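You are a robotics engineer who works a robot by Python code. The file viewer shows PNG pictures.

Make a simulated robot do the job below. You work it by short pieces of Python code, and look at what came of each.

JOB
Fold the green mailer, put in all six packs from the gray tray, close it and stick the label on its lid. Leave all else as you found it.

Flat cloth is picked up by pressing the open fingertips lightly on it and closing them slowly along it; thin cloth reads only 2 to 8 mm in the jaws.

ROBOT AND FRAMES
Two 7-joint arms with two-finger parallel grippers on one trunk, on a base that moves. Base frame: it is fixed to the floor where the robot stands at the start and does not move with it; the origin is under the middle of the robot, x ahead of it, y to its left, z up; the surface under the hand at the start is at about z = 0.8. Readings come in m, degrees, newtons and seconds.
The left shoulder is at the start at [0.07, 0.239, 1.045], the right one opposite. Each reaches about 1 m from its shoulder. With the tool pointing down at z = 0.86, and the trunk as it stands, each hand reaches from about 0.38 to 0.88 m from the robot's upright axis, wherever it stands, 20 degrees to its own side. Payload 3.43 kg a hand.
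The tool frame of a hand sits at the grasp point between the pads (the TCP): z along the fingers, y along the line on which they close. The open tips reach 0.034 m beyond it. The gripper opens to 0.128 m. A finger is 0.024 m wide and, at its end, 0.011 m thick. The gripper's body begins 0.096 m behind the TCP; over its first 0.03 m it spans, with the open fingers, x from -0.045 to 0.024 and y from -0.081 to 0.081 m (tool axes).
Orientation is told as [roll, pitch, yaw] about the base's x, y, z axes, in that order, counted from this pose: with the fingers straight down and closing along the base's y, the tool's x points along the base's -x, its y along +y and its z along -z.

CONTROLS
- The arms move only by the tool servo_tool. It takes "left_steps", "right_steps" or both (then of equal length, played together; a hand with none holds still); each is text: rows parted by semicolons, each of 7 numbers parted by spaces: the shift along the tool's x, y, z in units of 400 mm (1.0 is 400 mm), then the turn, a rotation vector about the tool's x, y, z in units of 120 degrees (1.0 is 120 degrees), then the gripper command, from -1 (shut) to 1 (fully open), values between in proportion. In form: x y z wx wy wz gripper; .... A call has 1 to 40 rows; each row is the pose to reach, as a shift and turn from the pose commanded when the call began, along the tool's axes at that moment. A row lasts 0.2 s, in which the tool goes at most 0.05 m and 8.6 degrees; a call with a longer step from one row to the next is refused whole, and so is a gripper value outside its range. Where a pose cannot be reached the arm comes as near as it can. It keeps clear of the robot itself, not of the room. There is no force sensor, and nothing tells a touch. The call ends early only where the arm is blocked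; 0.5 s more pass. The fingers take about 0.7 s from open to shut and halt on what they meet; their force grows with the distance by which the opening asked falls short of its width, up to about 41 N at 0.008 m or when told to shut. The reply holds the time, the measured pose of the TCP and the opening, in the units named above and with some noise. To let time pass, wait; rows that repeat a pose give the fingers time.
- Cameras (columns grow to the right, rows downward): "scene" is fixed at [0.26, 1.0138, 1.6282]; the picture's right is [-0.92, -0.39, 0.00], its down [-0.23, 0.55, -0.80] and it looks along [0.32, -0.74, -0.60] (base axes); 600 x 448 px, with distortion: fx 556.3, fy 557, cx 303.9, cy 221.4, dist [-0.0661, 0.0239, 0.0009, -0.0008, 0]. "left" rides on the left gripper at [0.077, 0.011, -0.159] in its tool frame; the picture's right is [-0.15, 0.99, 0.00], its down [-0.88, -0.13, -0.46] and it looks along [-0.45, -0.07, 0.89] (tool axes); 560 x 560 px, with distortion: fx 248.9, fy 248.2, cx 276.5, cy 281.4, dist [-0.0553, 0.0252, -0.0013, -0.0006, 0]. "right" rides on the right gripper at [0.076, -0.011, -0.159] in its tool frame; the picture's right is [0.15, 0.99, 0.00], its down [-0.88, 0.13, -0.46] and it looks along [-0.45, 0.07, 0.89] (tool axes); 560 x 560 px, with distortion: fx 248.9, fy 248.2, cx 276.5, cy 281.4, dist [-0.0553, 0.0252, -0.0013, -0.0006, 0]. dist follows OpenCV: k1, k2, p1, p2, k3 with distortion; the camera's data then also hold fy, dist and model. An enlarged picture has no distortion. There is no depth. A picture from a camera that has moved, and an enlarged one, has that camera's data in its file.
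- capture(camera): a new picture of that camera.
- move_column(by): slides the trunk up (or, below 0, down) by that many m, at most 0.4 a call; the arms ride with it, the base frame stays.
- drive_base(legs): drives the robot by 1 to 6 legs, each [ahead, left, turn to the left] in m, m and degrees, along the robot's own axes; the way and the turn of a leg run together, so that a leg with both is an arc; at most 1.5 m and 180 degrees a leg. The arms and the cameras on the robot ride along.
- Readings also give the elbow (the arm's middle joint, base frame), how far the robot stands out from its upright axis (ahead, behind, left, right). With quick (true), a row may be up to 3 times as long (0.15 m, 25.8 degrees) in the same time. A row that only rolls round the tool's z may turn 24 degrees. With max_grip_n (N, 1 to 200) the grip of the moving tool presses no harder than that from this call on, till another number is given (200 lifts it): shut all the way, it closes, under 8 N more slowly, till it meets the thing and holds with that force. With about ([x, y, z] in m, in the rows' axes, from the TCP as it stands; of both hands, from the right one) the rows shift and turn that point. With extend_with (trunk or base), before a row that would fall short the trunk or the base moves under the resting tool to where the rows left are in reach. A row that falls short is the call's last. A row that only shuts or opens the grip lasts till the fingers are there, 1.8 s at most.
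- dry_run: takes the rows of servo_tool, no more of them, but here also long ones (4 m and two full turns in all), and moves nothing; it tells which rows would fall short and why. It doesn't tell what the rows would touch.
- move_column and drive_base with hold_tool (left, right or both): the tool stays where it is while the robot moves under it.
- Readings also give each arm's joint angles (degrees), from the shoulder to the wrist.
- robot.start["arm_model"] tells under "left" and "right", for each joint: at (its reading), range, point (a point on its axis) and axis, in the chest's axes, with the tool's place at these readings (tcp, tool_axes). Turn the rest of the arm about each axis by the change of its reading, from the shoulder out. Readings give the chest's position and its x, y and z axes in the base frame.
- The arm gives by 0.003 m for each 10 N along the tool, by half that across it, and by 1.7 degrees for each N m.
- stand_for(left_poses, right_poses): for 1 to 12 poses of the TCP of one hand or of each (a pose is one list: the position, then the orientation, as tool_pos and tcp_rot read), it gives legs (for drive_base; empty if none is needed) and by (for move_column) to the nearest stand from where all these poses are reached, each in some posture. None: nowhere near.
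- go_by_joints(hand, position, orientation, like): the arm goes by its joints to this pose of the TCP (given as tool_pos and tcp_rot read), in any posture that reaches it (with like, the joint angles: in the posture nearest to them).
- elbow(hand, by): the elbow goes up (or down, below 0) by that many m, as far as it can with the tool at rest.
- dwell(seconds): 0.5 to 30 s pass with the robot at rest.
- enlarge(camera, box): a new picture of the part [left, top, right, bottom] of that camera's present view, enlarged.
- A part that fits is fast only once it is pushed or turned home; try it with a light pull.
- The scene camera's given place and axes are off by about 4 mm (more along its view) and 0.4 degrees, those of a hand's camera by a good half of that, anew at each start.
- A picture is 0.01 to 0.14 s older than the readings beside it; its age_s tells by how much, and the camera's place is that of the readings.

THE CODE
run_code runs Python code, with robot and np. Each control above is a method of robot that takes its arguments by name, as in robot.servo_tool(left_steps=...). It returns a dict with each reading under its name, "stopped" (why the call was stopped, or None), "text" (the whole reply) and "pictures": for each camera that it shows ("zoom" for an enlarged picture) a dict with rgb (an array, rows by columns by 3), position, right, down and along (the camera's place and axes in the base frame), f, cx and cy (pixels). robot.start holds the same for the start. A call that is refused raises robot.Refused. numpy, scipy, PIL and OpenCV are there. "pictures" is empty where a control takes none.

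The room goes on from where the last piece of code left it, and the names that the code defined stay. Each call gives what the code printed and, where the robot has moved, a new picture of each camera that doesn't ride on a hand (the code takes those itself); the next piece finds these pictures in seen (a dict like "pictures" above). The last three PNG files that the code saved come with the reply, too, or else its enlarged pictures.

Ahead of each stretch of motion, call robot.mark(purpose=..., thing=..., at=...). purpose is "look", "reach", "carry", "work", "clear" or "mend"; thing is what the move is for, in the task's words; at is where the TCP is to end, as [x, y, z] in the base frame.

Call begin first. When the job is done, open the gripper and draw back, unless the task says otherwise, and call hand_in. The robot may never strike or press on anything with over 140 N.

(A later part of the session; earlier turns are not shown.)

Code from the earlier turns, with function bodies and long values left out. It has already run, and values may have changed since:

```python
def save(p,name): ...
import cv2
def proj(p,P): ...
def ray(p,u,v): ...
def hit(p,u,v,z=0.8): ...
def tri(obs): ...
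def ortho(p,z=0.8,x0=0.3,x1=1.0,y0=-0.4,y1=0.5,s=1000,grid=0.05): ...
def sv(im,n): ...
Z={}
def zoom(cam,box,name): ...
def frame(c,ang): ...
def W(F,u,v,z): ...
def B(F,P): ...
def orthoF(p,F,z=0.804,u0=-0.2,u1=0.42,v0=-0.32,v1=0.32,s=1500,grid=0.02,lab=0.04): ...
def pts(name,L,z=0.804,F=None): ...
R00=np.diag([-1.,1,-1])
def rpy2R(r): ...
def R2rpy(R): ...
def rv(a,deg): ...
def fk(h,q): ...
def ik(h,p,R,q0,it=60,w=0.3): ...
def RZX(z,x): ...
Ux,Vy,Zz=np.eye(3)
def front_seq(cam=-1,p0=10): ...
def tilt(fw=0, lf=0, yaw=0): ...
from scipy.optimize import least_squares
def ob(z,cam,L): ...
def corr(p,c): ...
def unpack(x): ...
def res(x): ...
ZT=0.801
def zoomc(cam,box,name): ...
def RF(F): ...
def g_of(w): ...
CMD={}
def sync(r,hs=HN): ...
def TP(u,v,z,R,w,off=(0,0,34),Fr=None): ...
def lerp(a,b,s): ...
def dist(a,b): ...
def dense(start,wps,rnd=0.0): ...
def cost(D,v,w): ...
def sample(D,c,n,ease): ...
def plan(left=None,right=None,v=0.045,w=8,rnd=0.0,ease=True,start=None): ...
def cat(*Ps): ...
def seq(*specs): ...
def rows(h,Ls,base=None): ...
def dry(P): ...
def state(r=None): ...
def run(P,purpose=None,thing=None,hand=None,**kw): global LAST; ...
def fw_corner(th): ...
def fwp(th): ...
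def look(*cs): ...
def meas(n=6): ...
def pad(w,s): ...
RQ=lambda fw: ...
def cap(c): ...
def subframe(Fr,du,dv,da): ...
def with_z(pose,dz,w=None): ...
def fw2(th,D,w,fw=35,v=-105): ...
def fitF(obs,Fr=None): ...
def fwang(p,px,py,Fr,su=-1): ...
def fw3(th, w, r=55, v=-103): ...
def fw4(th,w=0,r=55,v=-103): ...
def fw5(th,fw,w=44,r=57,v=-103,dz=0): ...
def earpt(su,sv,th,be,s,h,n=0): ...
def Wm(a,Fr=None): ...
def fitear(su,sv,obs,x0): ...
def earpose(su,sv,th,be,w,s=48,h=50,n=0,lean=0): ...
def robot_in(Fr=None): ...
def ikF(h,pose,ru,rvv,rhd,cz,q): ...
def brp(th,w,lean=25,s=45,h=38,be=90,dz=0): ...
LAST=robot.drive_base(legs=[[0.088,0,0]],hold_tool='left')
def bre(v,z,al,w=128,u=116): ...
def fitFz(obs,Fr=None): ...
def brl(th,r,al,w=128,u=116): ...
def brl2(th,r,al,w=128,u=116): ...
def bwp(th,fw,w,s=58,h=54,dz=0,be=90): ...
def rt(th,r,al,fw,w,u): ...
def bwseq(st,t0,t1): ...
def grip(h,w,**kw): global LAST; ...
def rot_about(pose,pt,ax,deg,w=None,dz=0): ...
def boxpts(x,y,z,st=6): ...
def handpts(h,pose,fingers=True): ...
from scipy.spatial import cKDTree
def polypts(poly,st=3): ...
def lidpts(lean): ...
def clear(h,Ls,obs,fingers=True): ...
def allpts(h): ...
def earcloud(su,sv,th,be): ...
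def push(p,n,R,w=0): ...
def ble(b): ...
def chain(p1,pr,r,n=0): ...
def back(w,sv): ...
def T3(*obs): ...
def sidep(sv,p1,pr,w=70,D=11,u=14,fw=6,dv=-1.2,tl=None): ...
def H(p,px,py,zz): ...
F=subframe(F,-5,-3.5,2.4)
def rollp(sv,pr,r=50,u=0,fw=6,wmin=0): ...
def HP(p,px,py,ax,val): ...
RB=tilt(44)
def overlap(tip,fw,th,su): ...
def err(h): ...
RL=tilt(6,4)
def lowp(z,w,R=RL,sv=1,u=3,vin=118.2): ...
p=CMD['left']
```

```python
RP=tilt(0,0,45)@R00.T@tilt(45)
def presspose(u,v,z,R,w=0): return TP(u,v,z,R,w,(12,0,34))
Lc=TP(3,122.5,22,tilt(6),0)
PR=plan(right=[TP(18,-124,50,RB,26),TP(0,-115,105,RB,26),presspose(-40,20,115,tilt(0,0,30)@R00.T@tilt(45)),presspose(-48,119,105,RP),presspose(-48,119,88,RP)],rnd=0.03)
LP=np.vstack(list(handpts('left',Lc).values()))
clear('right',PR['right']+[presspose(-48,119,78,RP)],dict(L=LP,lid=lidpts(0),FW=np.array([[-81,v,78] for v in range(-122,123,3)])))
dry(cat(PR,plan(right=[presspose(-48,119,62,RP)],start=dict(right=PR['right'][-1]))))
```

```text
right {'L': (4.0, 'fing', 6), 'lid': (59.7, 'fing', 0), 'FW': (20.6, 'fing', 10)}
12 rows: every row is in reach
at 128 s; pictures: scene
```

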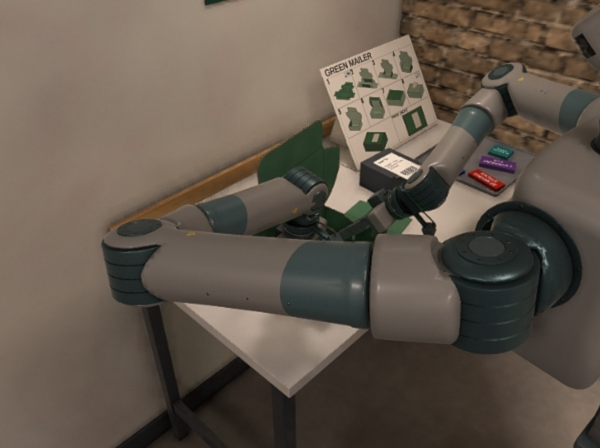

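```python
Lc=TP(6,122.5,32,tilt(3),0)
PR=plan(right=[TP(18,-124,50,RB,26),TP(-5,-115,100,RB,26),presspose(-62,10,100,tilt(0,0,30)@R00.T@tilt(45)),presspose(-54,119,98,RP),presspose(-50,119,87,RP)],rnd=0.02)
LP=np.vstack(list(handpts('left',Lc).values()))
clear('right',PR['right']+[presspose(-50,119,78,RP)],dict(L=LP,lid=lidpts(0),FW=np.array([[-81,v,78] for v in range(-122,123,3)]),FRE=earcloud(-1,-1,88,75)))
clear('right',PR['right'],dict(L=LP),fingers=False);clear('left',[Lc],dict(lid=lidpts(0),lid2=lidpts(-3)))
dry(cat(PR,plan(right=[presspose(-50,119,62,RP)],start=dict(right=PR['right'][-1]))))
```

```text
right {'L': (3.1, 'block', 9), 'lid': (59.8, 'fing', 0), 'FW': (19.0, 'fing', 10), 'FRE': (0.9, 'fing', 0)}
right {'L': (3.1, 'block', 9)}
left {'lid': (17.7, 'block', 0), 'lid2': (12.4, 'block', 0)}
12 rows: every row is in reach
at 128 s; pictures: scene
```

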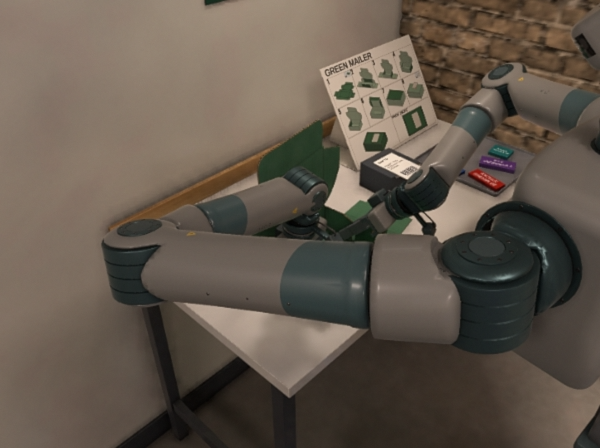

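```python
TL=cKDTree(LP)
def RY(yaw,fw): return rv(Zz,yaw)@tilt(fw)
for yaw in (20,35,50,65):
    for fw in (45,52,60):
        p=presspose(-52,119,86,RY(yaw,fw));d={k:round(TL.query(Q)[0].min()) for k,Q in handpts('right',p).items()}
        q,e,m,_=ikF('right',p,*robot_in()[0],robot_in()[1],1.2,np.array(LAST['right_joint angles']))
        print(yaw,fw,d,int(m) if e<2e-3 else -1)
```

```text
20 45 {'body': 11, 'block': 3, 'wrist': 35, 'cam': 111, 'fing': 23} 11
20 52 {'body': 27, 'block': 6, 'wrist': 55, 'cam': 128, 'fing': 25} 2
20 60 {'body': 46, 'block': 25, 'wrist': 78, 'cam': 147, 'fing': 27} -1
35 45 {'body': 14, 'block': 4, 'wrist': 43, 'cam': 117, 'fing': 22} 11
35 52 {'body': 31, 'block': 10, 'wrist': 63, 'cam': 133, 'fing': 24} 1
35 60 {'body': 49, 'block': 30, 'wrist': 85, 'cam': 153, 'fing': 26} -1
50 45 {'body': 22, 'block': 8, 'wrist': 57, 'cam': 128, 'fing': 23} 14
50 52 {'body': 37, 'block': 22, 'wrist': 76, 'cam': 141, 'fing': 24} 12
50 60 {'body': 52, 'block': 41, 'wrist': 97, 'cam': 151, 'fing': 26} 5
65 45 {'body': 7, 'block': 21, 'wrist': 59, 'cam': 110, 'fing': 25} 19
65 52 {'body': 21, 'block': 27, 'wrist': 71, 'cam': 121, 'fing': 26} 18
65 60 {'body': 36, 'block': 36, 'wrist': 88, 'cam': 132, 'fing': 27} 18
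at 128 s; pictures: none, as the robot has not moved
```

```python
RP=RY(58,57)
PR=plan(right=[TP(18,-124,50,RB,26),TP(-5,-115,102,RB,26),presspose(-66,-10,104,RY(35,52)),presspose(-54,119.5,98,RP),presspose(-50,119.5,88,RP)],rnd=0.02)
clear('right',PR['right'][2:]+[presspose(-50,119.5,78,RP)],dict(L=LP,lid=lidpts(0),FW=np.array([[-81,v,78] for v in range(-122,123,3)])))
dry(cat(PR,plan(right=[presspose(-50,119.5,66,RP)],start=dict(right=PR['right'][-1]))))
```

```text
right {'L': (23.9, 'fing', 8), 'lid': (85.3, 'fing', 0), 'FW': (16.9, 'fing', 9)}
13 rows: right hand would fall short: row 6 (row 6: joint 4, 5 at its end (1 is at the shoulder); short by 0.012 m and 4.0 degrees; another posture of the arm reaches the last pose; with extend_with the robot looks for a place from which the rows are in reach)
at 128 s; pictures: scene
```

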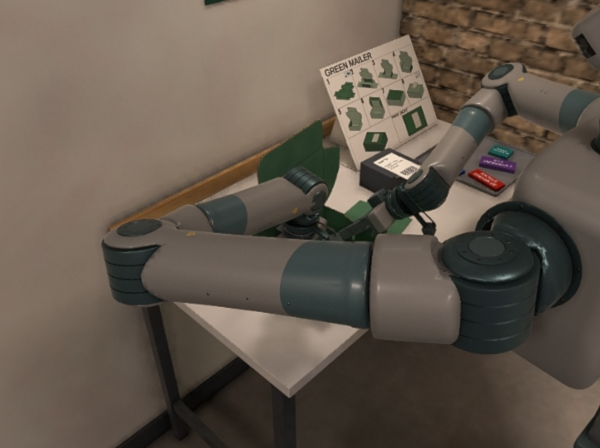

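```python
PR=plan(right=[TP(18,-124,50,RB,26),TP(0,-115,102,RB,26),presspose(-25,-25,100,RY(35,48)),presspose(-48,50,100,RY(52,54)),presspose(-54,119.5,98,RP),presspose(-50,119.5,88,RP)],rnd=0.02)
clear('right',PR['right'][2:]+[presspose(-50,119.5,78,RP)],dict(L=LP,lid=lidpts(0),FW=np.array([[-81,v,78] for v in range(-122,123,3)])))
dry(cat(PR,plan(right=[presspose(-50,119.5,66,RP)],start=dict(right=PR['right'][-1]))))
```

```text
right {'L': (23.9, 'fing', 9), 'lid': (72.8, 'fing', 0), 'FW': (16.9, 'fing', 10)}
14 rows: every row is in reach
at 128 s; pictures: scene
```

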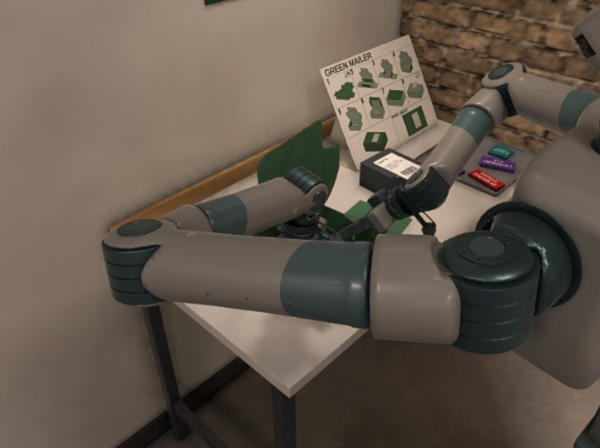

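```python
run(plan(left=[TP(6,121.5,32,tilt(3),15)],right=[TP(23.5,-122,16,RB,0)],v=0.01),'work','left side wall of the green mailer',hand='left',max_grip_n=25)
run(plan(left=[TP(6,122.7,32,tilt(3),10)],ease=False)); grip('left',0)
robot.mark(purpose='reach',thing='ridge of the left side wall',at=list(np.round(presspose(-50,119.5,88,RP)[0],3)))
grip('right',24,max_grip_n=200)
PR=plan(right=[TP(18,-124,50,RB,26),TP(0,-115,102,RB,26),presspose(-25,-25,100,RY(35,48)),presspose(-48,50,100,RY(52,54)),presspose(-54,119.5,98,RP),presspose(-50,119.5,88,RP)],rnd=0.02)
run(PR)
V=look('left','right'); zoomc('right',[170,130,390,340],'z');
```

```text
left tip [  4.4 121.2  31.7] err [-1.6 -0.3 -0.3] [-0.  -0.1 -0.2] w 15.0 [  83   36  -98  119 -104   83  -83]
right tip [  24.3 -121.7   16.8] err [0.8 0.1 0.7] [ 0.6 -0.2 -0.2] w 2.6 [  80   34 -114  128 -162   76  -79]
left tip [  4.7 121.5  33.3] err [-1.2 -1.1  1.3] [-0.1  0.1 -0.2] w 11.5 [  83   36  -98  119 -104   83  -83]
right tip [  24.4 -122.2   17.3] err [ 0.8 -0.3  1.2] [ 0.4 -0.1 -0.2] w 2.6 [  80   34 -114  128 -162   76  -79]
left tip [  4.9 122.3  33.2] err [-1.1 -0.9  1.2] [ 0.8 -0.  -0.1] w 8.3 [  83   36  -98  119 -104   83  -83]
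right tip [  24.2 -121.3   17.7] err [0.7 0.5 1.7] [ 0.6 -0.  -0.2] w 2.7 [  80   34 -114  128 -162   76  -79]
left tip [  5.  123.5  33.2] err [-0.9  0.5  1.2] [0.5 0.1 0.1] w 8.2 [  83   36  -98  119 -104   83  -82]
right tip [  22.6 -120.3   17.2] err [-1.   1.6  1.1] [ 0.2 -0.2 -0. ] w 24.0 [  80   34 -114  129 -162   76  -79]
left tip [  4.5 123.5  32.9] err [-1.4  0.6  0.9] [0.4 0.1 0.1] w 8.2 [  83   36  -98  119 -104   83  -82]
right tip [-46.2 127.3  99. ] err [0.3 2.3 0.9] [ 0.  -0.   0.1] w 0.2 [  70   28  -96  130 -153   44 -131]
at 135 s; pictures: scene, left.png, right.png, z.png
```

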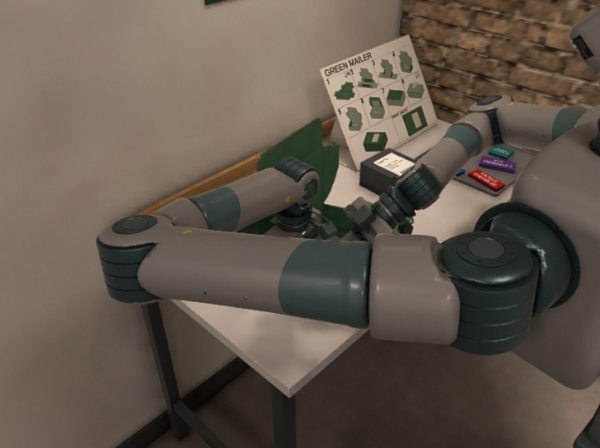

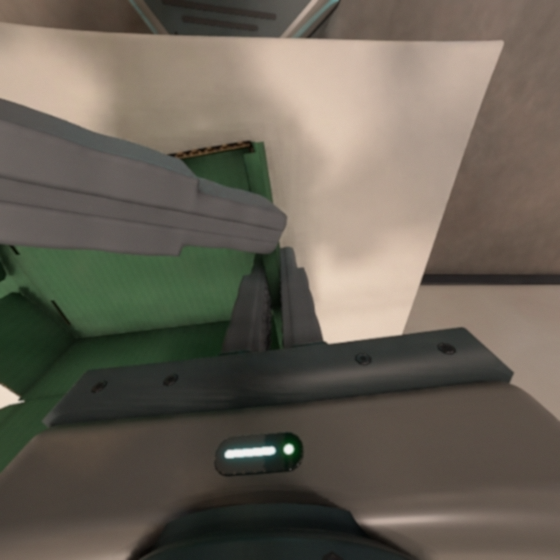

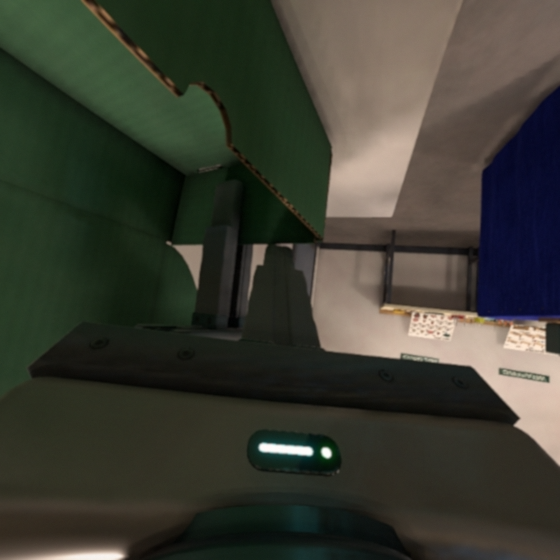

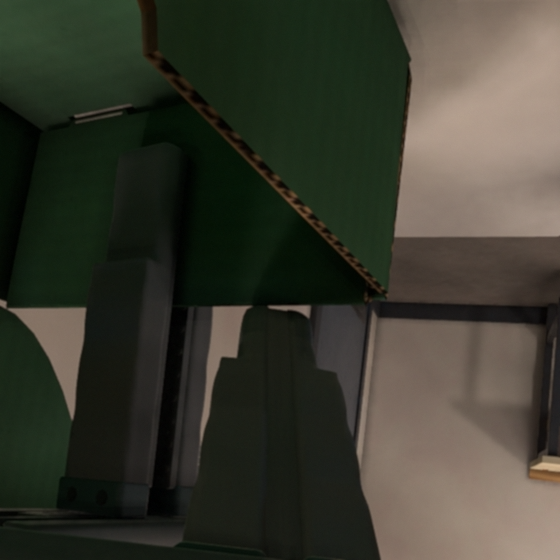

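```python
zoomc('right',[170,140,250,200],'z')
run(plan(right=[presspose(-50,118,71,RP)],v=0.004),'work','ridge of the left side wall')
zoomc('right',[170,140,250,210],'z2'); zoomc('right',[170,130,390,340],'z3');
```

```text
left tip [  5.7 121.6  28.6] err [-0.7 -1.2 -3.5] [ 0.2 -0.7  0.3] w 8.0 [  83   36  -98  119 -105   83  -82]
right tip [-45.  124.4  90.7] err [1.4 0.4 9. ] [ 1.  -0.8  0.3] w 0.2 [  66   29  -94  130 -154   43 -135]
at 136 s; pictures: scene, z.png, z2.png, z3.png
```

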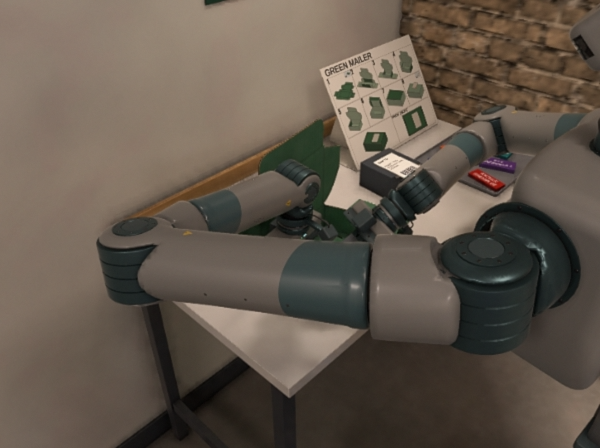

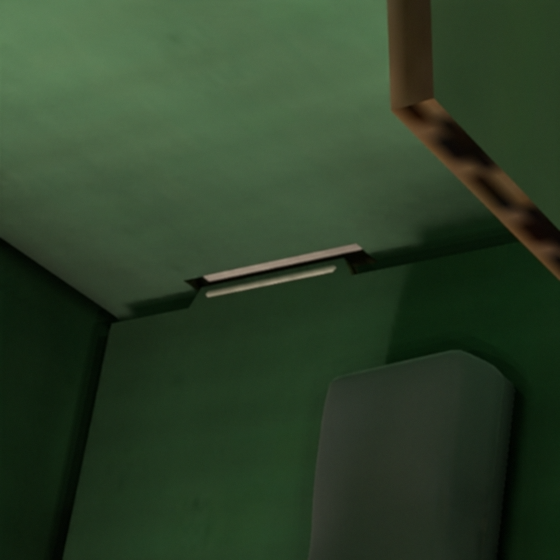

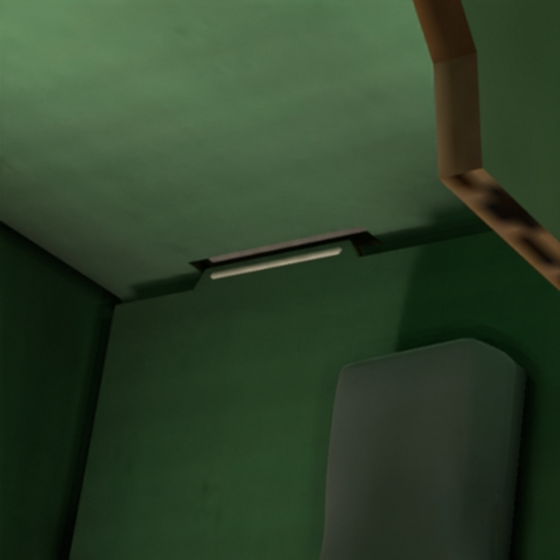

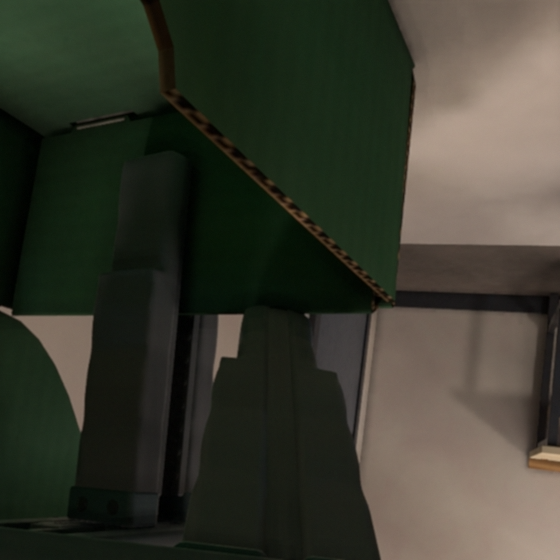

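```python
run(plan(left=[TP(6,122.3,25,tilt(3),0)],v=0.005),'work','left side wall of the green mailer',max_grip_n=10)
zoomc('right',[170,140,250,210],'z')
run(plan(right=[presspose(-50,118,66,RP)],v=0.003))
zoomc('right',[170,140,250,210],'z2'); zoomc('right',[260,200,340,280],'z3');
```

```text
left tip [  6.1 122.6  27.9] err [0.3 0.1 2.9] [ 0.3  0.2 -0.2] w 8.0 [  82   36  -98  118 -104   83  -83]
right tip [-46.  124.2  91. ] err [0.2 0.3 9.2] [ 1.  -1.   0.1] w 0.2 [  65   29  -94  130 -154   43 -135]
left tip [  6.1 122.6  27.8] err [0.3 0.1 2.8] [ 0.3  0.2 -0.2] w 8.0 [  82   36  -98  118 -104   83  -83]
right tip [-46.  124.1  91. ] err [ 0.   0.1 14. ] [ 1.3 -1.4  0. ] w 0.2 [  65   30  -94  130 -155   43 -135]
at 138 s; pictures: scene, z.png, z2.png, z3.png
```

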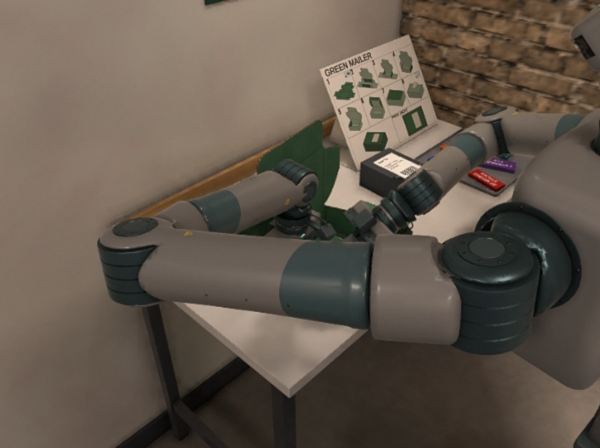

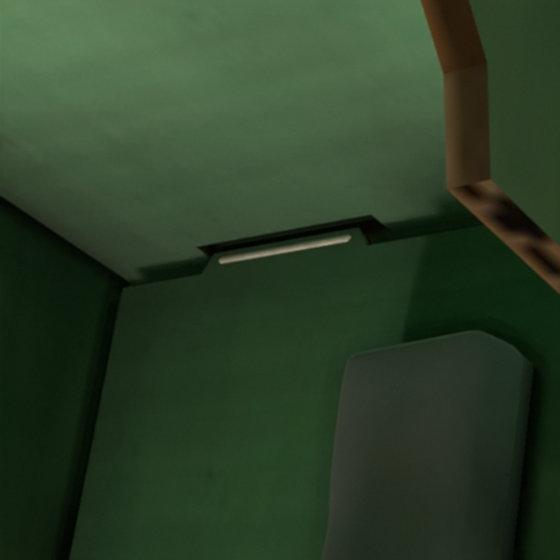

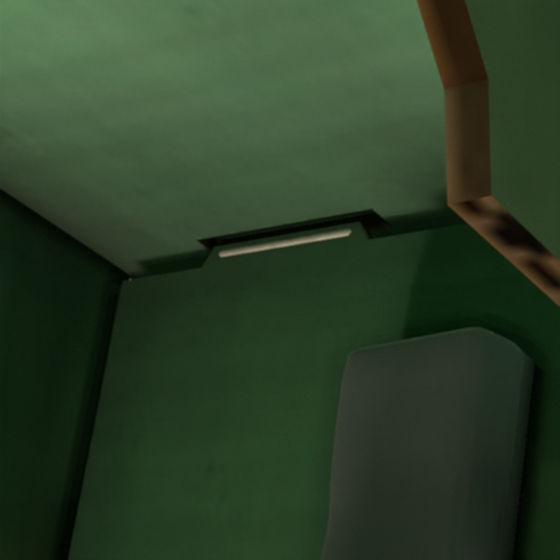

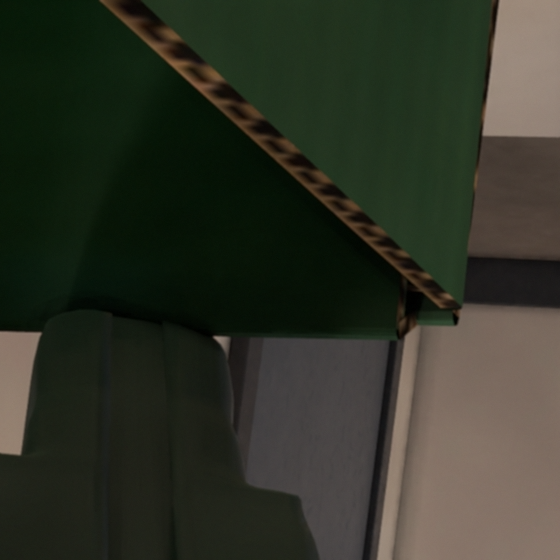

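```python
run(plan(right=[presspose(-50,118,77,RP)],v=0.006))
zoomc('left',[205,115,305,215],'z'); zoomc('left',[0,260,140,420],'z2'); zoomc('right',[140,160,230,260],'z3');
```

```text
left tip [  6.  122.6  27.8] err [0.1 0.2 2.8] [ 0.3  0.3 -0.2] w 8.0 [  83   36  -98  118 -104   83  -83]
right tip [-46.1 124.2  91.1] err [0.2 0.5 3.5] [ 0.7 -0.7 -0.1] w 0.2 [  66   29  -94  130 -154   44 -135]
at 139 s; pictures: scene, z.png, z2.png, z3.png
```

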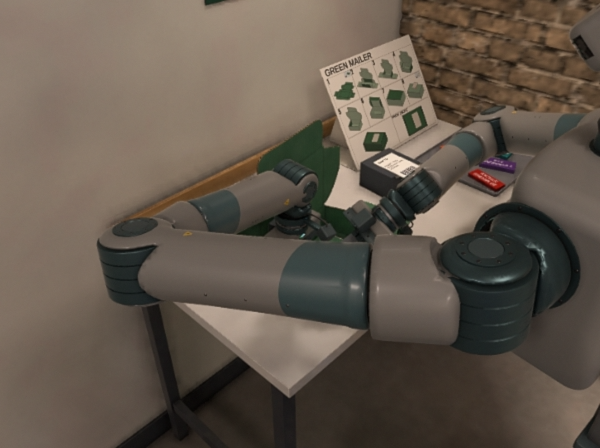

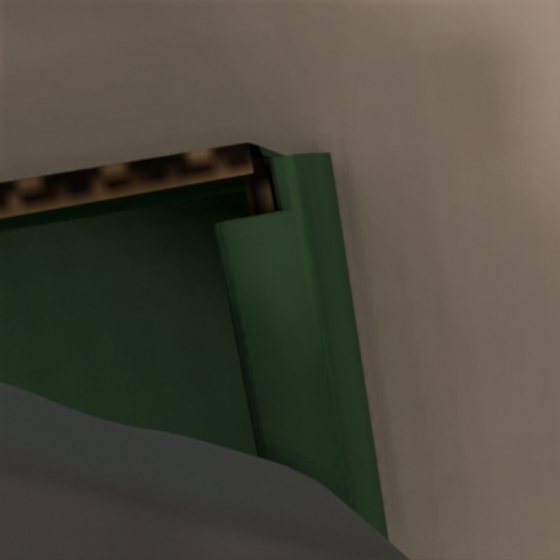

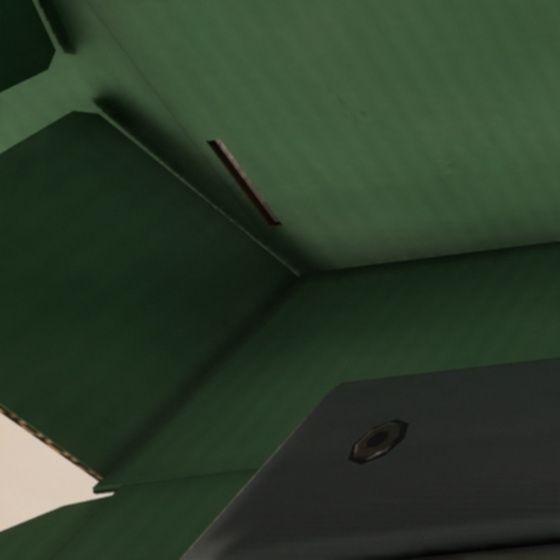

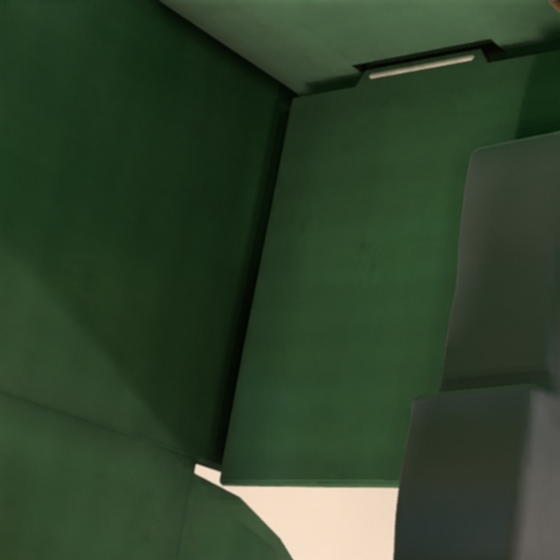

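```python
z,z2,z3=Z['z'],Z['z2'],Z['z3']
def rs(x):
    G=subframe(F,*x[2:5]);o=[]
    for s_,h_,a,b in [(73.5,3.2,98,112),(77.5,7,75,110),(0,75.5,103,480)]: o+=list(proj(z2,Wm(earpt(1,-1,x[0],x[1],s_,h_,1.5)[0],G))[0]-[a,b])
    for P,a,b in [((26.6,-119,2),213,141),((59.6,-119,2),275,223),((-26.6,-119,2),69,52),((79.5,-120.5,2),300,275)]: o+=list(proj(z2,Wm(P,G))[0]-[a,b])
    o+=list(proj(z,Wm((-82.6,126,80),G))[0]-[300,155]); return np.array(o)
s=least_squares(rs,[88,75,0,0,0]);print(np.round(s.x,1),np.round(s.fun,1))
for nm,px in dict(wall_bottom_back=(293,97),tab_root=(356,87),tab_tip=(366,70),ridge_back=(221,485),stripe=(372,76)).items(): print(nm,HP(z3,*px,1,117.8))
print('slot',HP(z3,353,66,2,2),HP(z3,492,40,2,2),'base corner',HP(z3,298,94,2,2),'BW top',HP(z3,195,463,0,79.5),'lid crease',HP(z3,0,392,0,79.5))
```

```text
[90.6 69.9  0.  -1.1 -0.1] [  2.1   2.7   0.3   1.4   8.4  -8.9   6.5   0.    5.7   0.9  33.9 -69.   10.   -5.2 -21.2  11.4]
wall_bottom_back [ 73.5 117.8   5.2]
tab_root [ 56.6 117.8   5.6]
tab_tip [ 54.7 117.8   2.6]
ridge_back [ 75.7 117.8  82.6]
stripe [ 52.9 117.8   4. ]
slot [ 57.1 116.7   2. ] [ 23.9 117.3   2. ] base corner [ 77.  121.6   2. ] BW top [ 79.5 114.4  79.2] lid crease [79.5 76.1 78.2]
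at 139 s; pictures: none, as the robot has not moved
```

```python
def rs(x):
    G=subframe(F,x[2],x[3],0);o=[]
    for s_,h_,a,b in [(73.5,3.2,98,112),(77.5,7,75,110),(0,75.5,103,480)]: o+=list(proj(z2,Wm(earpt(1,-1,x[0],x[1],s_,h_,1.5)[0]+[0,0,x[4]-0.8],G))[0]-[a,b])
    for P,a,b in [((26.6,-119,2),213,141),((59.6,-119,2),275,223),((79.5,-120.5,2),300,275)]: o+=list(proj(z2,Wm(np.array(P)+[0,0,x[4]],G))[0]-[a,b])
    return np.array(o)
s=least_squares(rs,[88,75,0,0,0]);print(np.round(s.x,1),np.round(s.fun,1))
print(T3((z2,112,492),(cap('scene'),0,0)) if 0 else '')
zoomc('right',[185,150,235,185],'z');zoomc('right',[155,225,195,260],'z4');zoomc('scene',[225,105,365,245],'z5');
```

```text
[89.9 72.9 -1.8  0.2  3.7] [ 0.3 -0.6 -1.7 -2.1  1.6 -1.1 -2.2  1.9 -1.5  3.9  3.6 -1.6]
at 139 s; pictures: z.png, z4.png, z5.png
```

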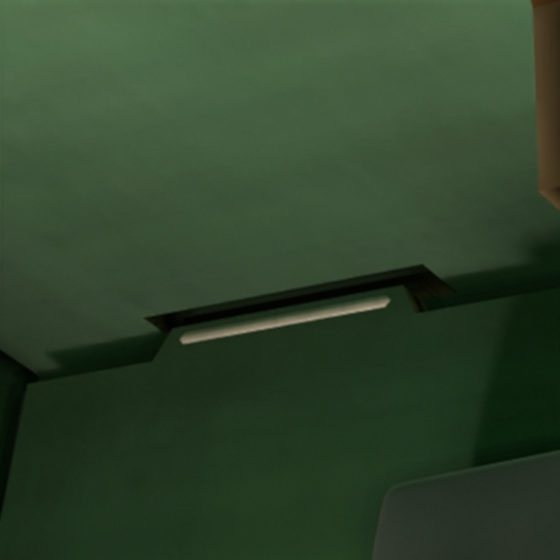

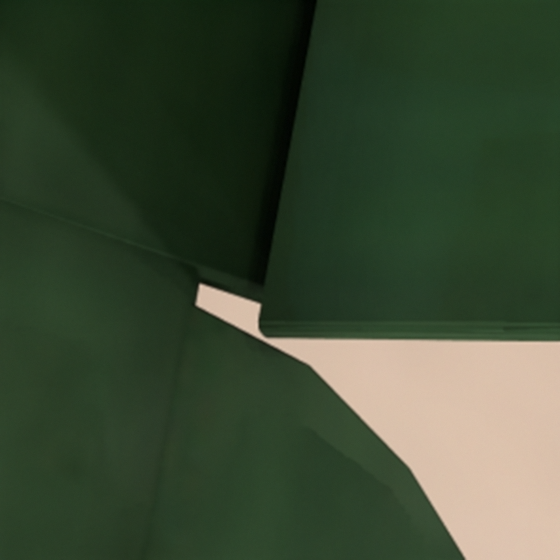

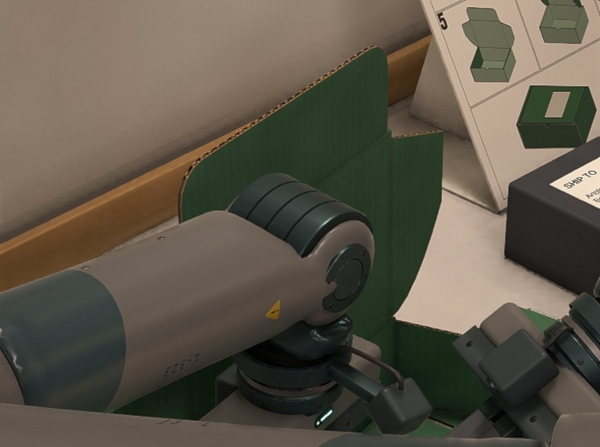

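```python
run(plan(right=[presspose(-50,118,80,RP)],ease=False),'work','left side wall of the green mailer')
grip('left',8.5,max_grip_n=200)
zoomc('right',[185,150,235,185],'z');
```

```text
left tip [  5.3 123.3  27.1] err [-0.5  0.8  2.1] [0.3 0.4 0.1] w 8.0 [  83   36  -98  118 -104   83  -83]
right tip [-44.1 124.7  91.4] err [2.3 1.1 1.1] [ 0.4 -0.4 -0.1] w 0.2 [  66   29  -94  130 -153   45 -135]
left tip [  5.3 123.4  26.6] err [-0.6  1.1  1.6] [ 0.   0.2 -0.3] w 8.6 [  82   36  -98  119 -104   83  -83]
right tip [-47.4 125.1  91.8] err [-0.8  1.5  1.6] [ 0.2 -0.1  0.1] w 0.2 [  66   29  -94  130 -152   45 -135]
at 140 s; pictures: scene, z.png
```

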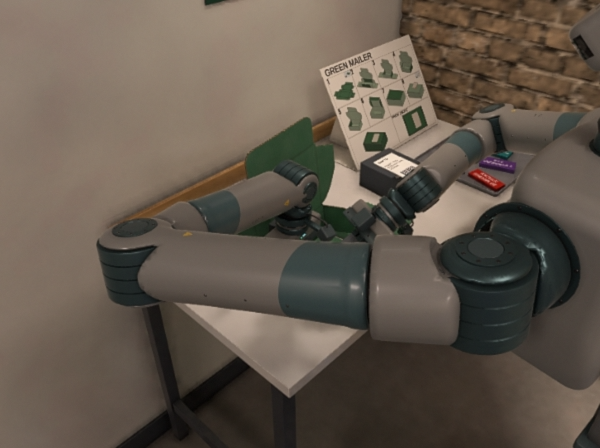

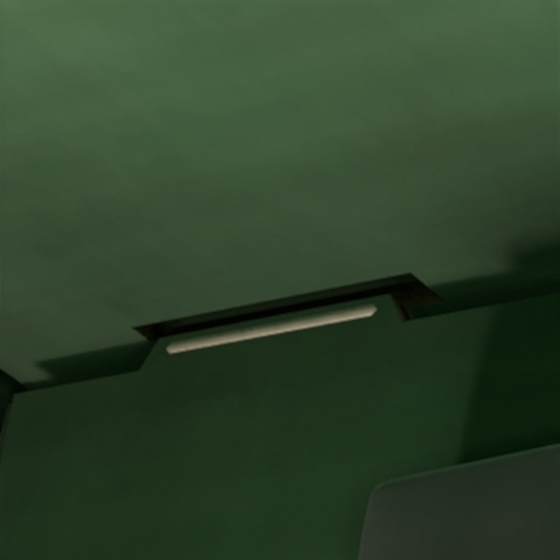

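```python
run(plan(left=[TP(6,121.7,26,tilt(3),12.5)],right=[presspose(-50,118,85,RP)],v=0.005),'work','left side wall of the green mailer',hand='left')
zoomc('right',[185,150,235,185],'z');zoomc('right',[140,160,230,260],'z3');zoomc('left',[205,115,305,215],'z2');
```

```text
left tip [  4.8 120.8  26.7] err [-0.9 -1.   0.7] [0.1 0.4 0.1] w 13.1 [  82   36  -98  118 -104   83  -83]
right tip [-46.8 124.9  96.7] err [-0.3  1.3  1.5] [ 0.2 -0.1  0.1] w 0.2 [  67   29  -94  130 -152   45 -135]
at 142 s; pictures: scene, z.png, z3.png, z2.png
```

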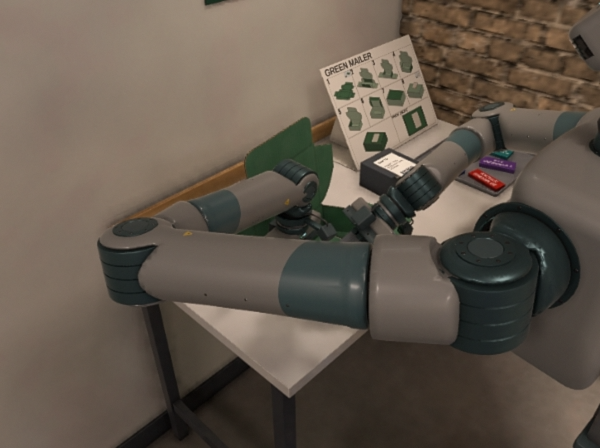

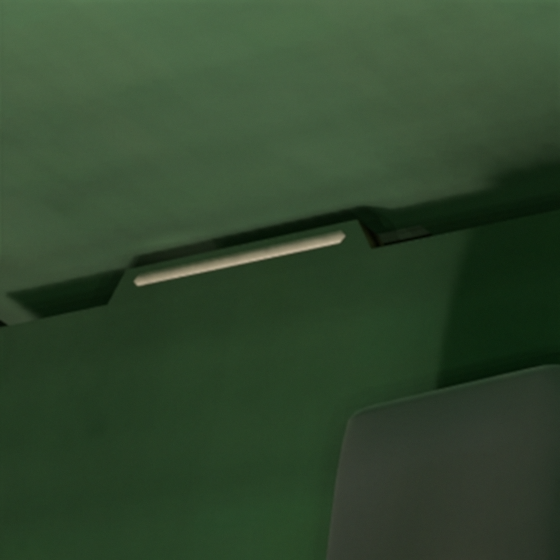

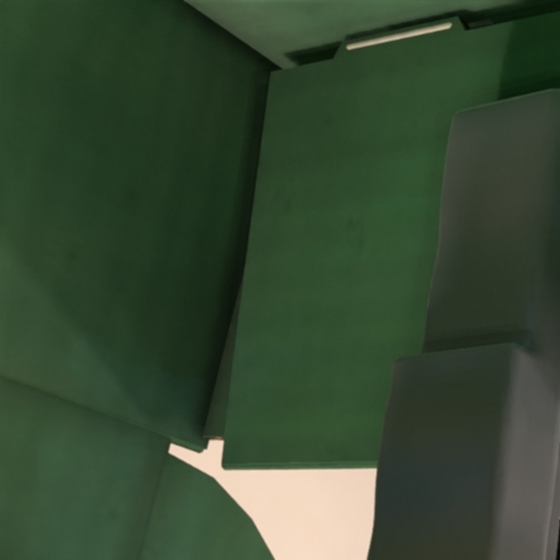

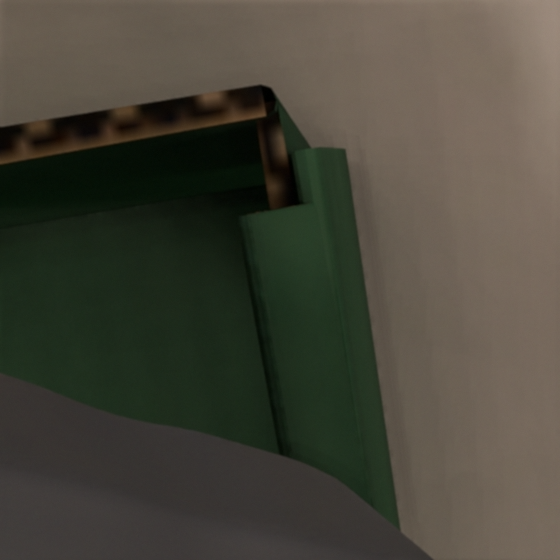

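```python
run(plan(right=[presspose(-50,118,72,RP)],v=0.004),'work','ridge of the left side wall')
zoomc('right',[185,150,235,185],'z');zoomc('right',[140,160,230,260],'z3');zoomc('left',[205,115,305,215],'z2');
```

```text
left tip [  4.9 120.9  26.7] err [-1.  -0.9  0.7] [0.1 0.3 0.1] w 13.0 [  82   36  -98  118 -104   83  -83]
right tip [-47.6 124.   91.5] err [-1.2  0.1  8.9] [ 0.8 -0.7  0.2] w 0.2 [  66   29  -94  130 -154   44 -135]
at 144 s; pictures: scene, z.png, z3.png, z2.png
```

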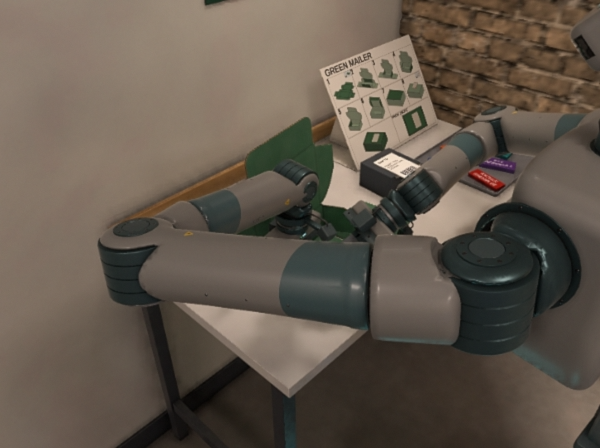

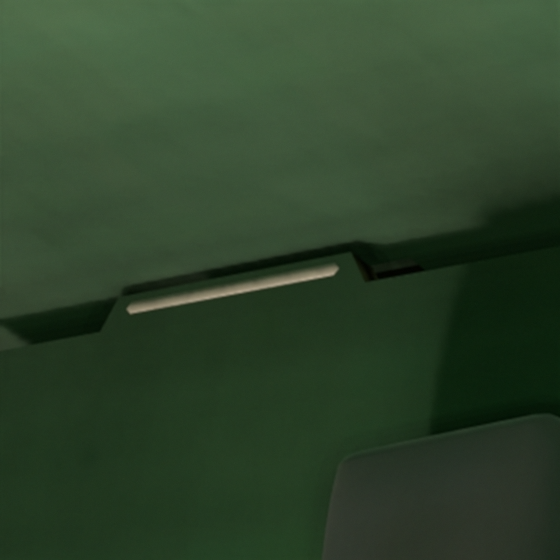

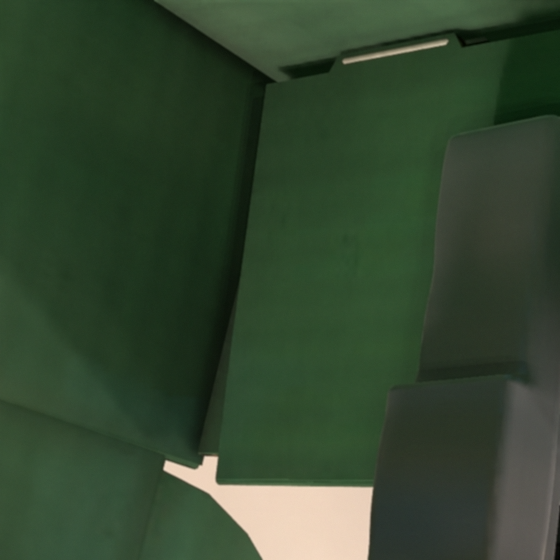

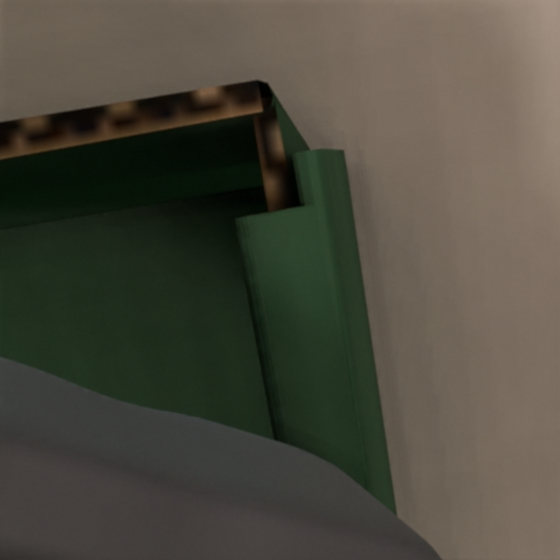

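```python
run(plan(left=[TP(6,122.3,26,tilt(3),9.3)],v=0.005,ease=False),'work','left side wall of the green mailer')
zoomc('right',[185,150,235,185],'z')
run(plan(left=[TP(6,122.5,26,tilt(3),6.0)],v=0.005,ease=False))
zoomc('right',[185,150,235,185],'z2');zoomc('right',[140,160,230,260],'z3');
```

```text
left tip [  5.2 122.8  27.7] err [-0.7  0.4  1.7] [ 0.1  0.2 -0. ] w 9.5 [  82   36  -98  118 -104   83  -83]
right tip [-45.7 125.1  90.5] err [0.6 1.3 7.9] [ 0.8 -0.8  0. ] w 0.2 [  66   29  -94  130 -154   44 -135]
left tip [  5.2 123.   27.7] err [-0.7  0.4  1.7] [ 0.1  0.2 -0.1] w 8.6 [  82   36  -98  118 -104   83  -83]
right tip [-45.7 125.1  90.4] err [0.6 1.3 7.8] [ 0.8 -0.8  0. ] w 0.2 [  66   29  -94  130 -154   44 -135]
at 145 s; pictures: scene, z.png, z2.png, z3.png
```

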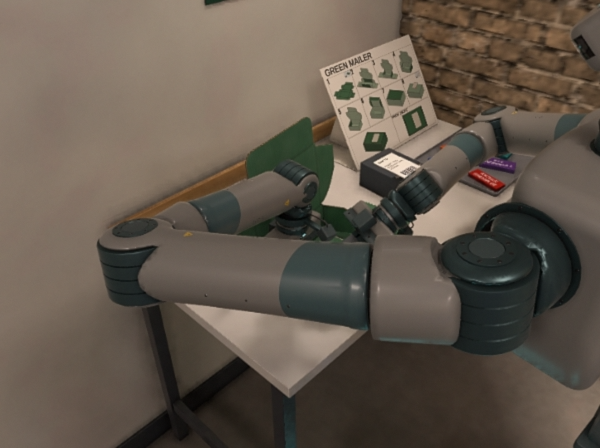

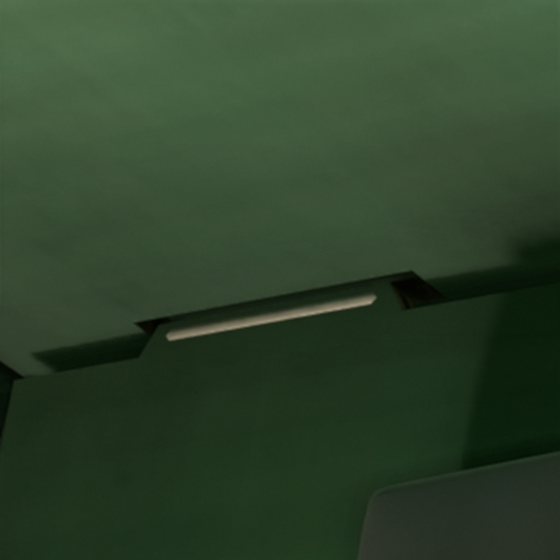

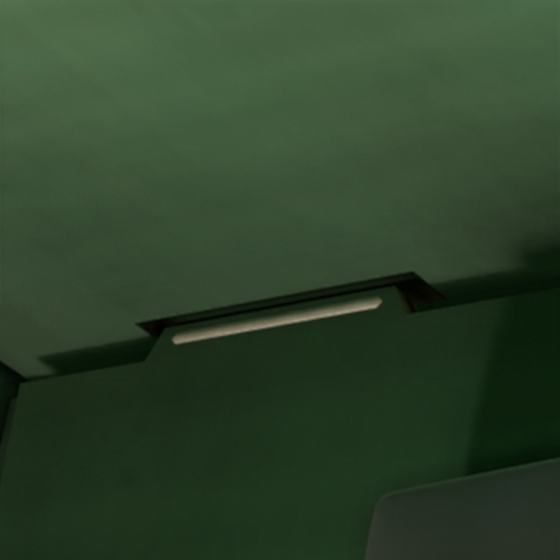

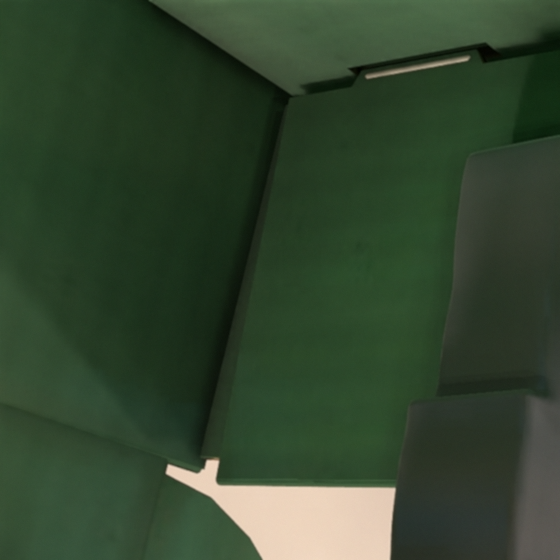

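```python
run(plan(right=[presspose(-50,118,64,RP)],v=0.003),'work','ridge of the left side wall')
zoomc('right',[185,150,235,185],'z');zoomc('right',[140,160,230,260],'z3');zoomc('left',[205,115,305,215],'z2');
```

```text
left tip [  5.2 123.   27.7] err [-0.7  0.4  1.7] [ 0.1  0.2 -0.1] w 8.6 [  82   36  -98  118 -104   83  -83]
right tip [-47.5 123.9  92.4] err [-1.3 -0.2 17.3] [ 1.5 -1.5  0.3] w 0.2 [  65   30  -94  130 -155   43 -135]
at 147 s; pictures: scene, z.png, z3.png, z2.png
```

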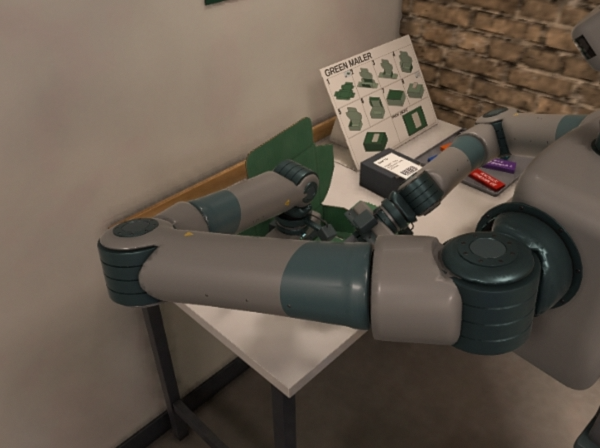

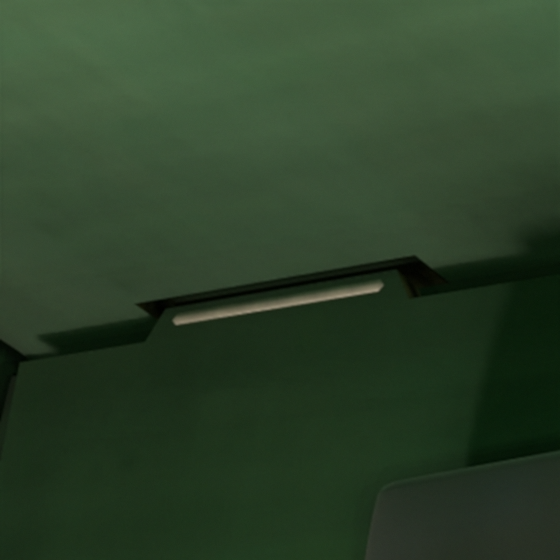

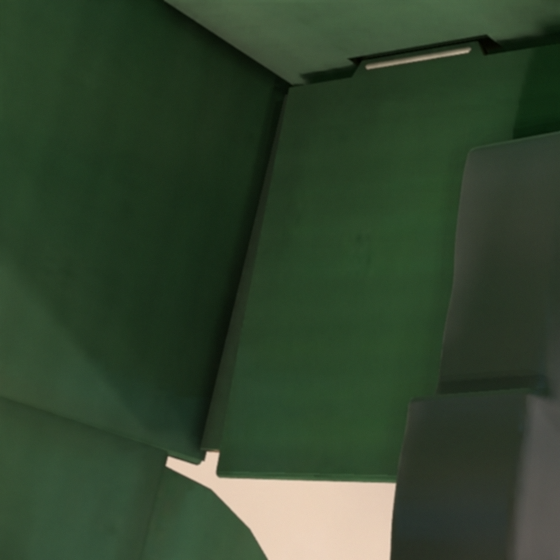

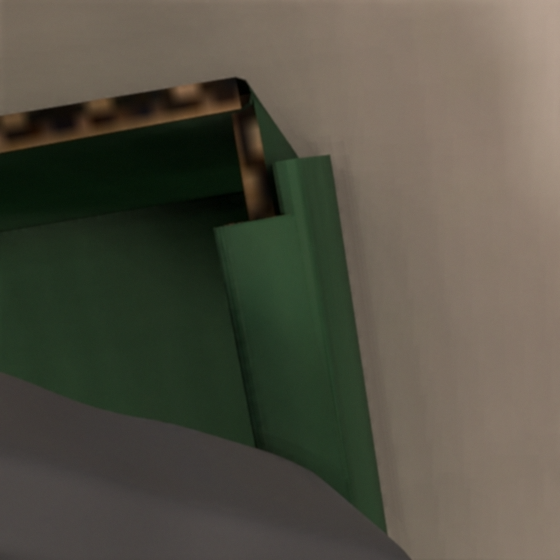

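```python
run(plan(right=[presspose(-50,118,77,RP)],v=0.008))
p=zoomc('left',[210,165,320,275],'z');im=np.ascontiguousarray(p['rgb'])
tp=np.array(LAST['right_tool_pos']);R=rpy2R(LAST['right_tcp_rot'])
for a,b in [(12,11),(12,-11),(-12,11),(-12,-11)]:
    X=tp+R@np.array([a,b,34])/1e3;uv=proj(p,X)[0];print(a,b,np.round((B(F,X)-[0,0,ZT])*1e3,1),np.round(uv));cv2.circle(im,tuple(int(x) for x in uv),4,(255,0,0) if a>0 else (0,128,255),-1)
for v in (117.8,127.5):
    a,b=[tuple(int(x) for x in proj(p,Wm((u,v,81)))[0]) for u in (-78,0)];cv2.line(im,a,b,(255,255,0),1)
sv(im,'a.png'); zoomc('right',[250,215,340,275],'z2');
```

```text
left tip [  5.2 123.   27.7] err [-0.7  0.4  1.7] [ 0.1  0.2 -0.1] w 8.6 [  82   36  -98  119 -104   83  -83]
right tip [-46.4 123.6  91.2] err [ 0.1 -0.1  3.8] [ 0.5 -0.3  0.2] w 0.2 [  66   29  -94  130 -153   44 -135]
12 11 [-59.1 123.9  81. ] [240. 153.]
12 -11 [-40.5 112.3  81. ] [171. 339.]
-12 11 [-52.4 134.9 101.3] [356. 251.]
-12 -11 [-33.7 123.3 101.3] [270. 451.]
at 147 s; pictures: scene, z.png, a.png, z2.png
```

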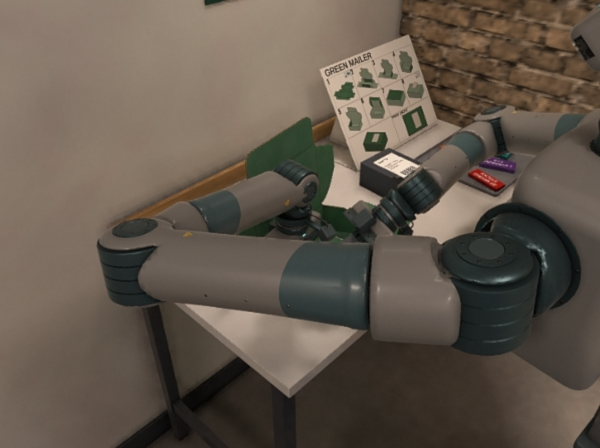

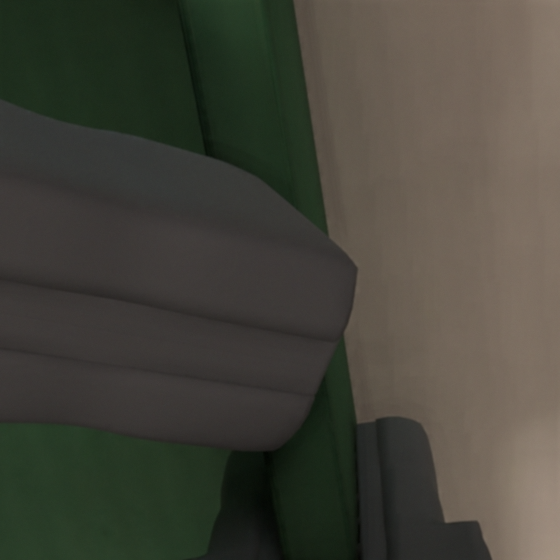

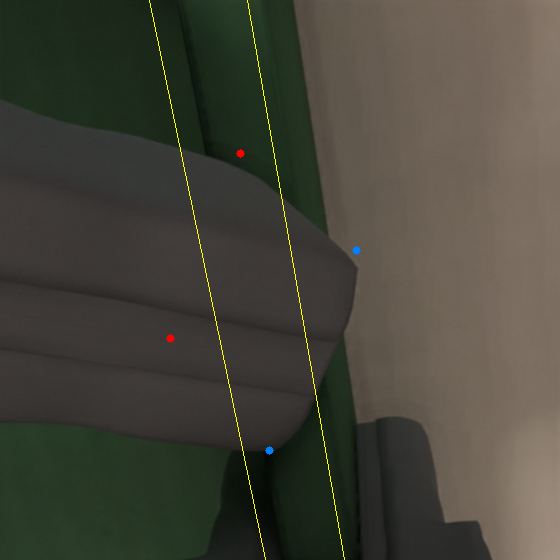

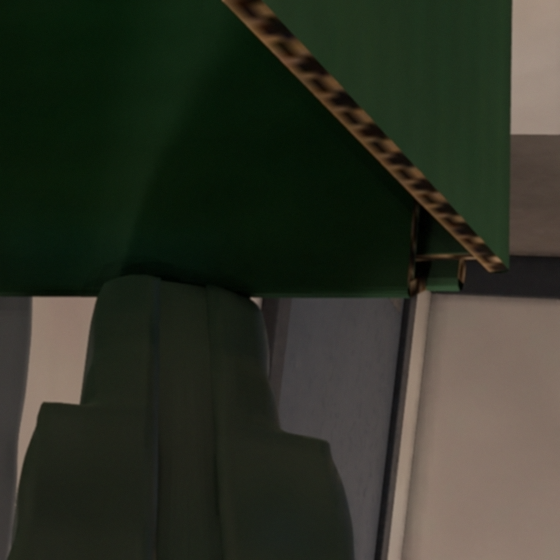

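```python
Lp=lowp(16,13.5,tilt(3,5),u=6,vin=119.3)
clear('left',[Lp],dict(R=allpts('right'),lid=lidpts(5)))
run(plan(right=[presspose(-50,119.5,80,RP)],left=[lowp(24,14,tilt(3,3),u=6,vin=117),lowp(16,16,tilt(3,5),u=6,vin=117),Lp],v=0.005,w=2),'work','left side wall of the green mailer',hand='left')
zoomc('right',[185,150,235,185],'z')
run(plan(right=[presspose(-50,119.5,66,RP)],v=0.003))
zoomc('right',[185,150,235,185],'z2');zoomc('right',[140,160,230,260],'z3');
```

```text
left {'R': (23.7, 'fing', 0), 'lid': (24.7, 'block', 0)}
left tip [  5.7 126.4  17.3] err [-0.4  0.9  0.8] [-0.9 -0.  -0.3] w 14.2 [  82   34  -99  117 -104   85  -82]
right tip [-46.6 125.4  92.4] err [-0.1  0.4  2.3] [ 0.1 -0.1  0.1] w 0.2 [  66   29  -94  130 -152   45 -135]
left tip [  5.5 127.1  17.3] err [-0.5  1.1  0.7] [-0.   0.1 -0.3] w 13.8 [  82   33 -100  116 -104   86  -82]
right tip [-45.1 125.2  90. ] err [ 1.1 -0.2 13.2] [ 1.  -1.   0.2] w 0.2 [  65   29  -94  129 -154   43 -135]
at 151 s; pictures: scene, z.png, z2.png, z3.png
```

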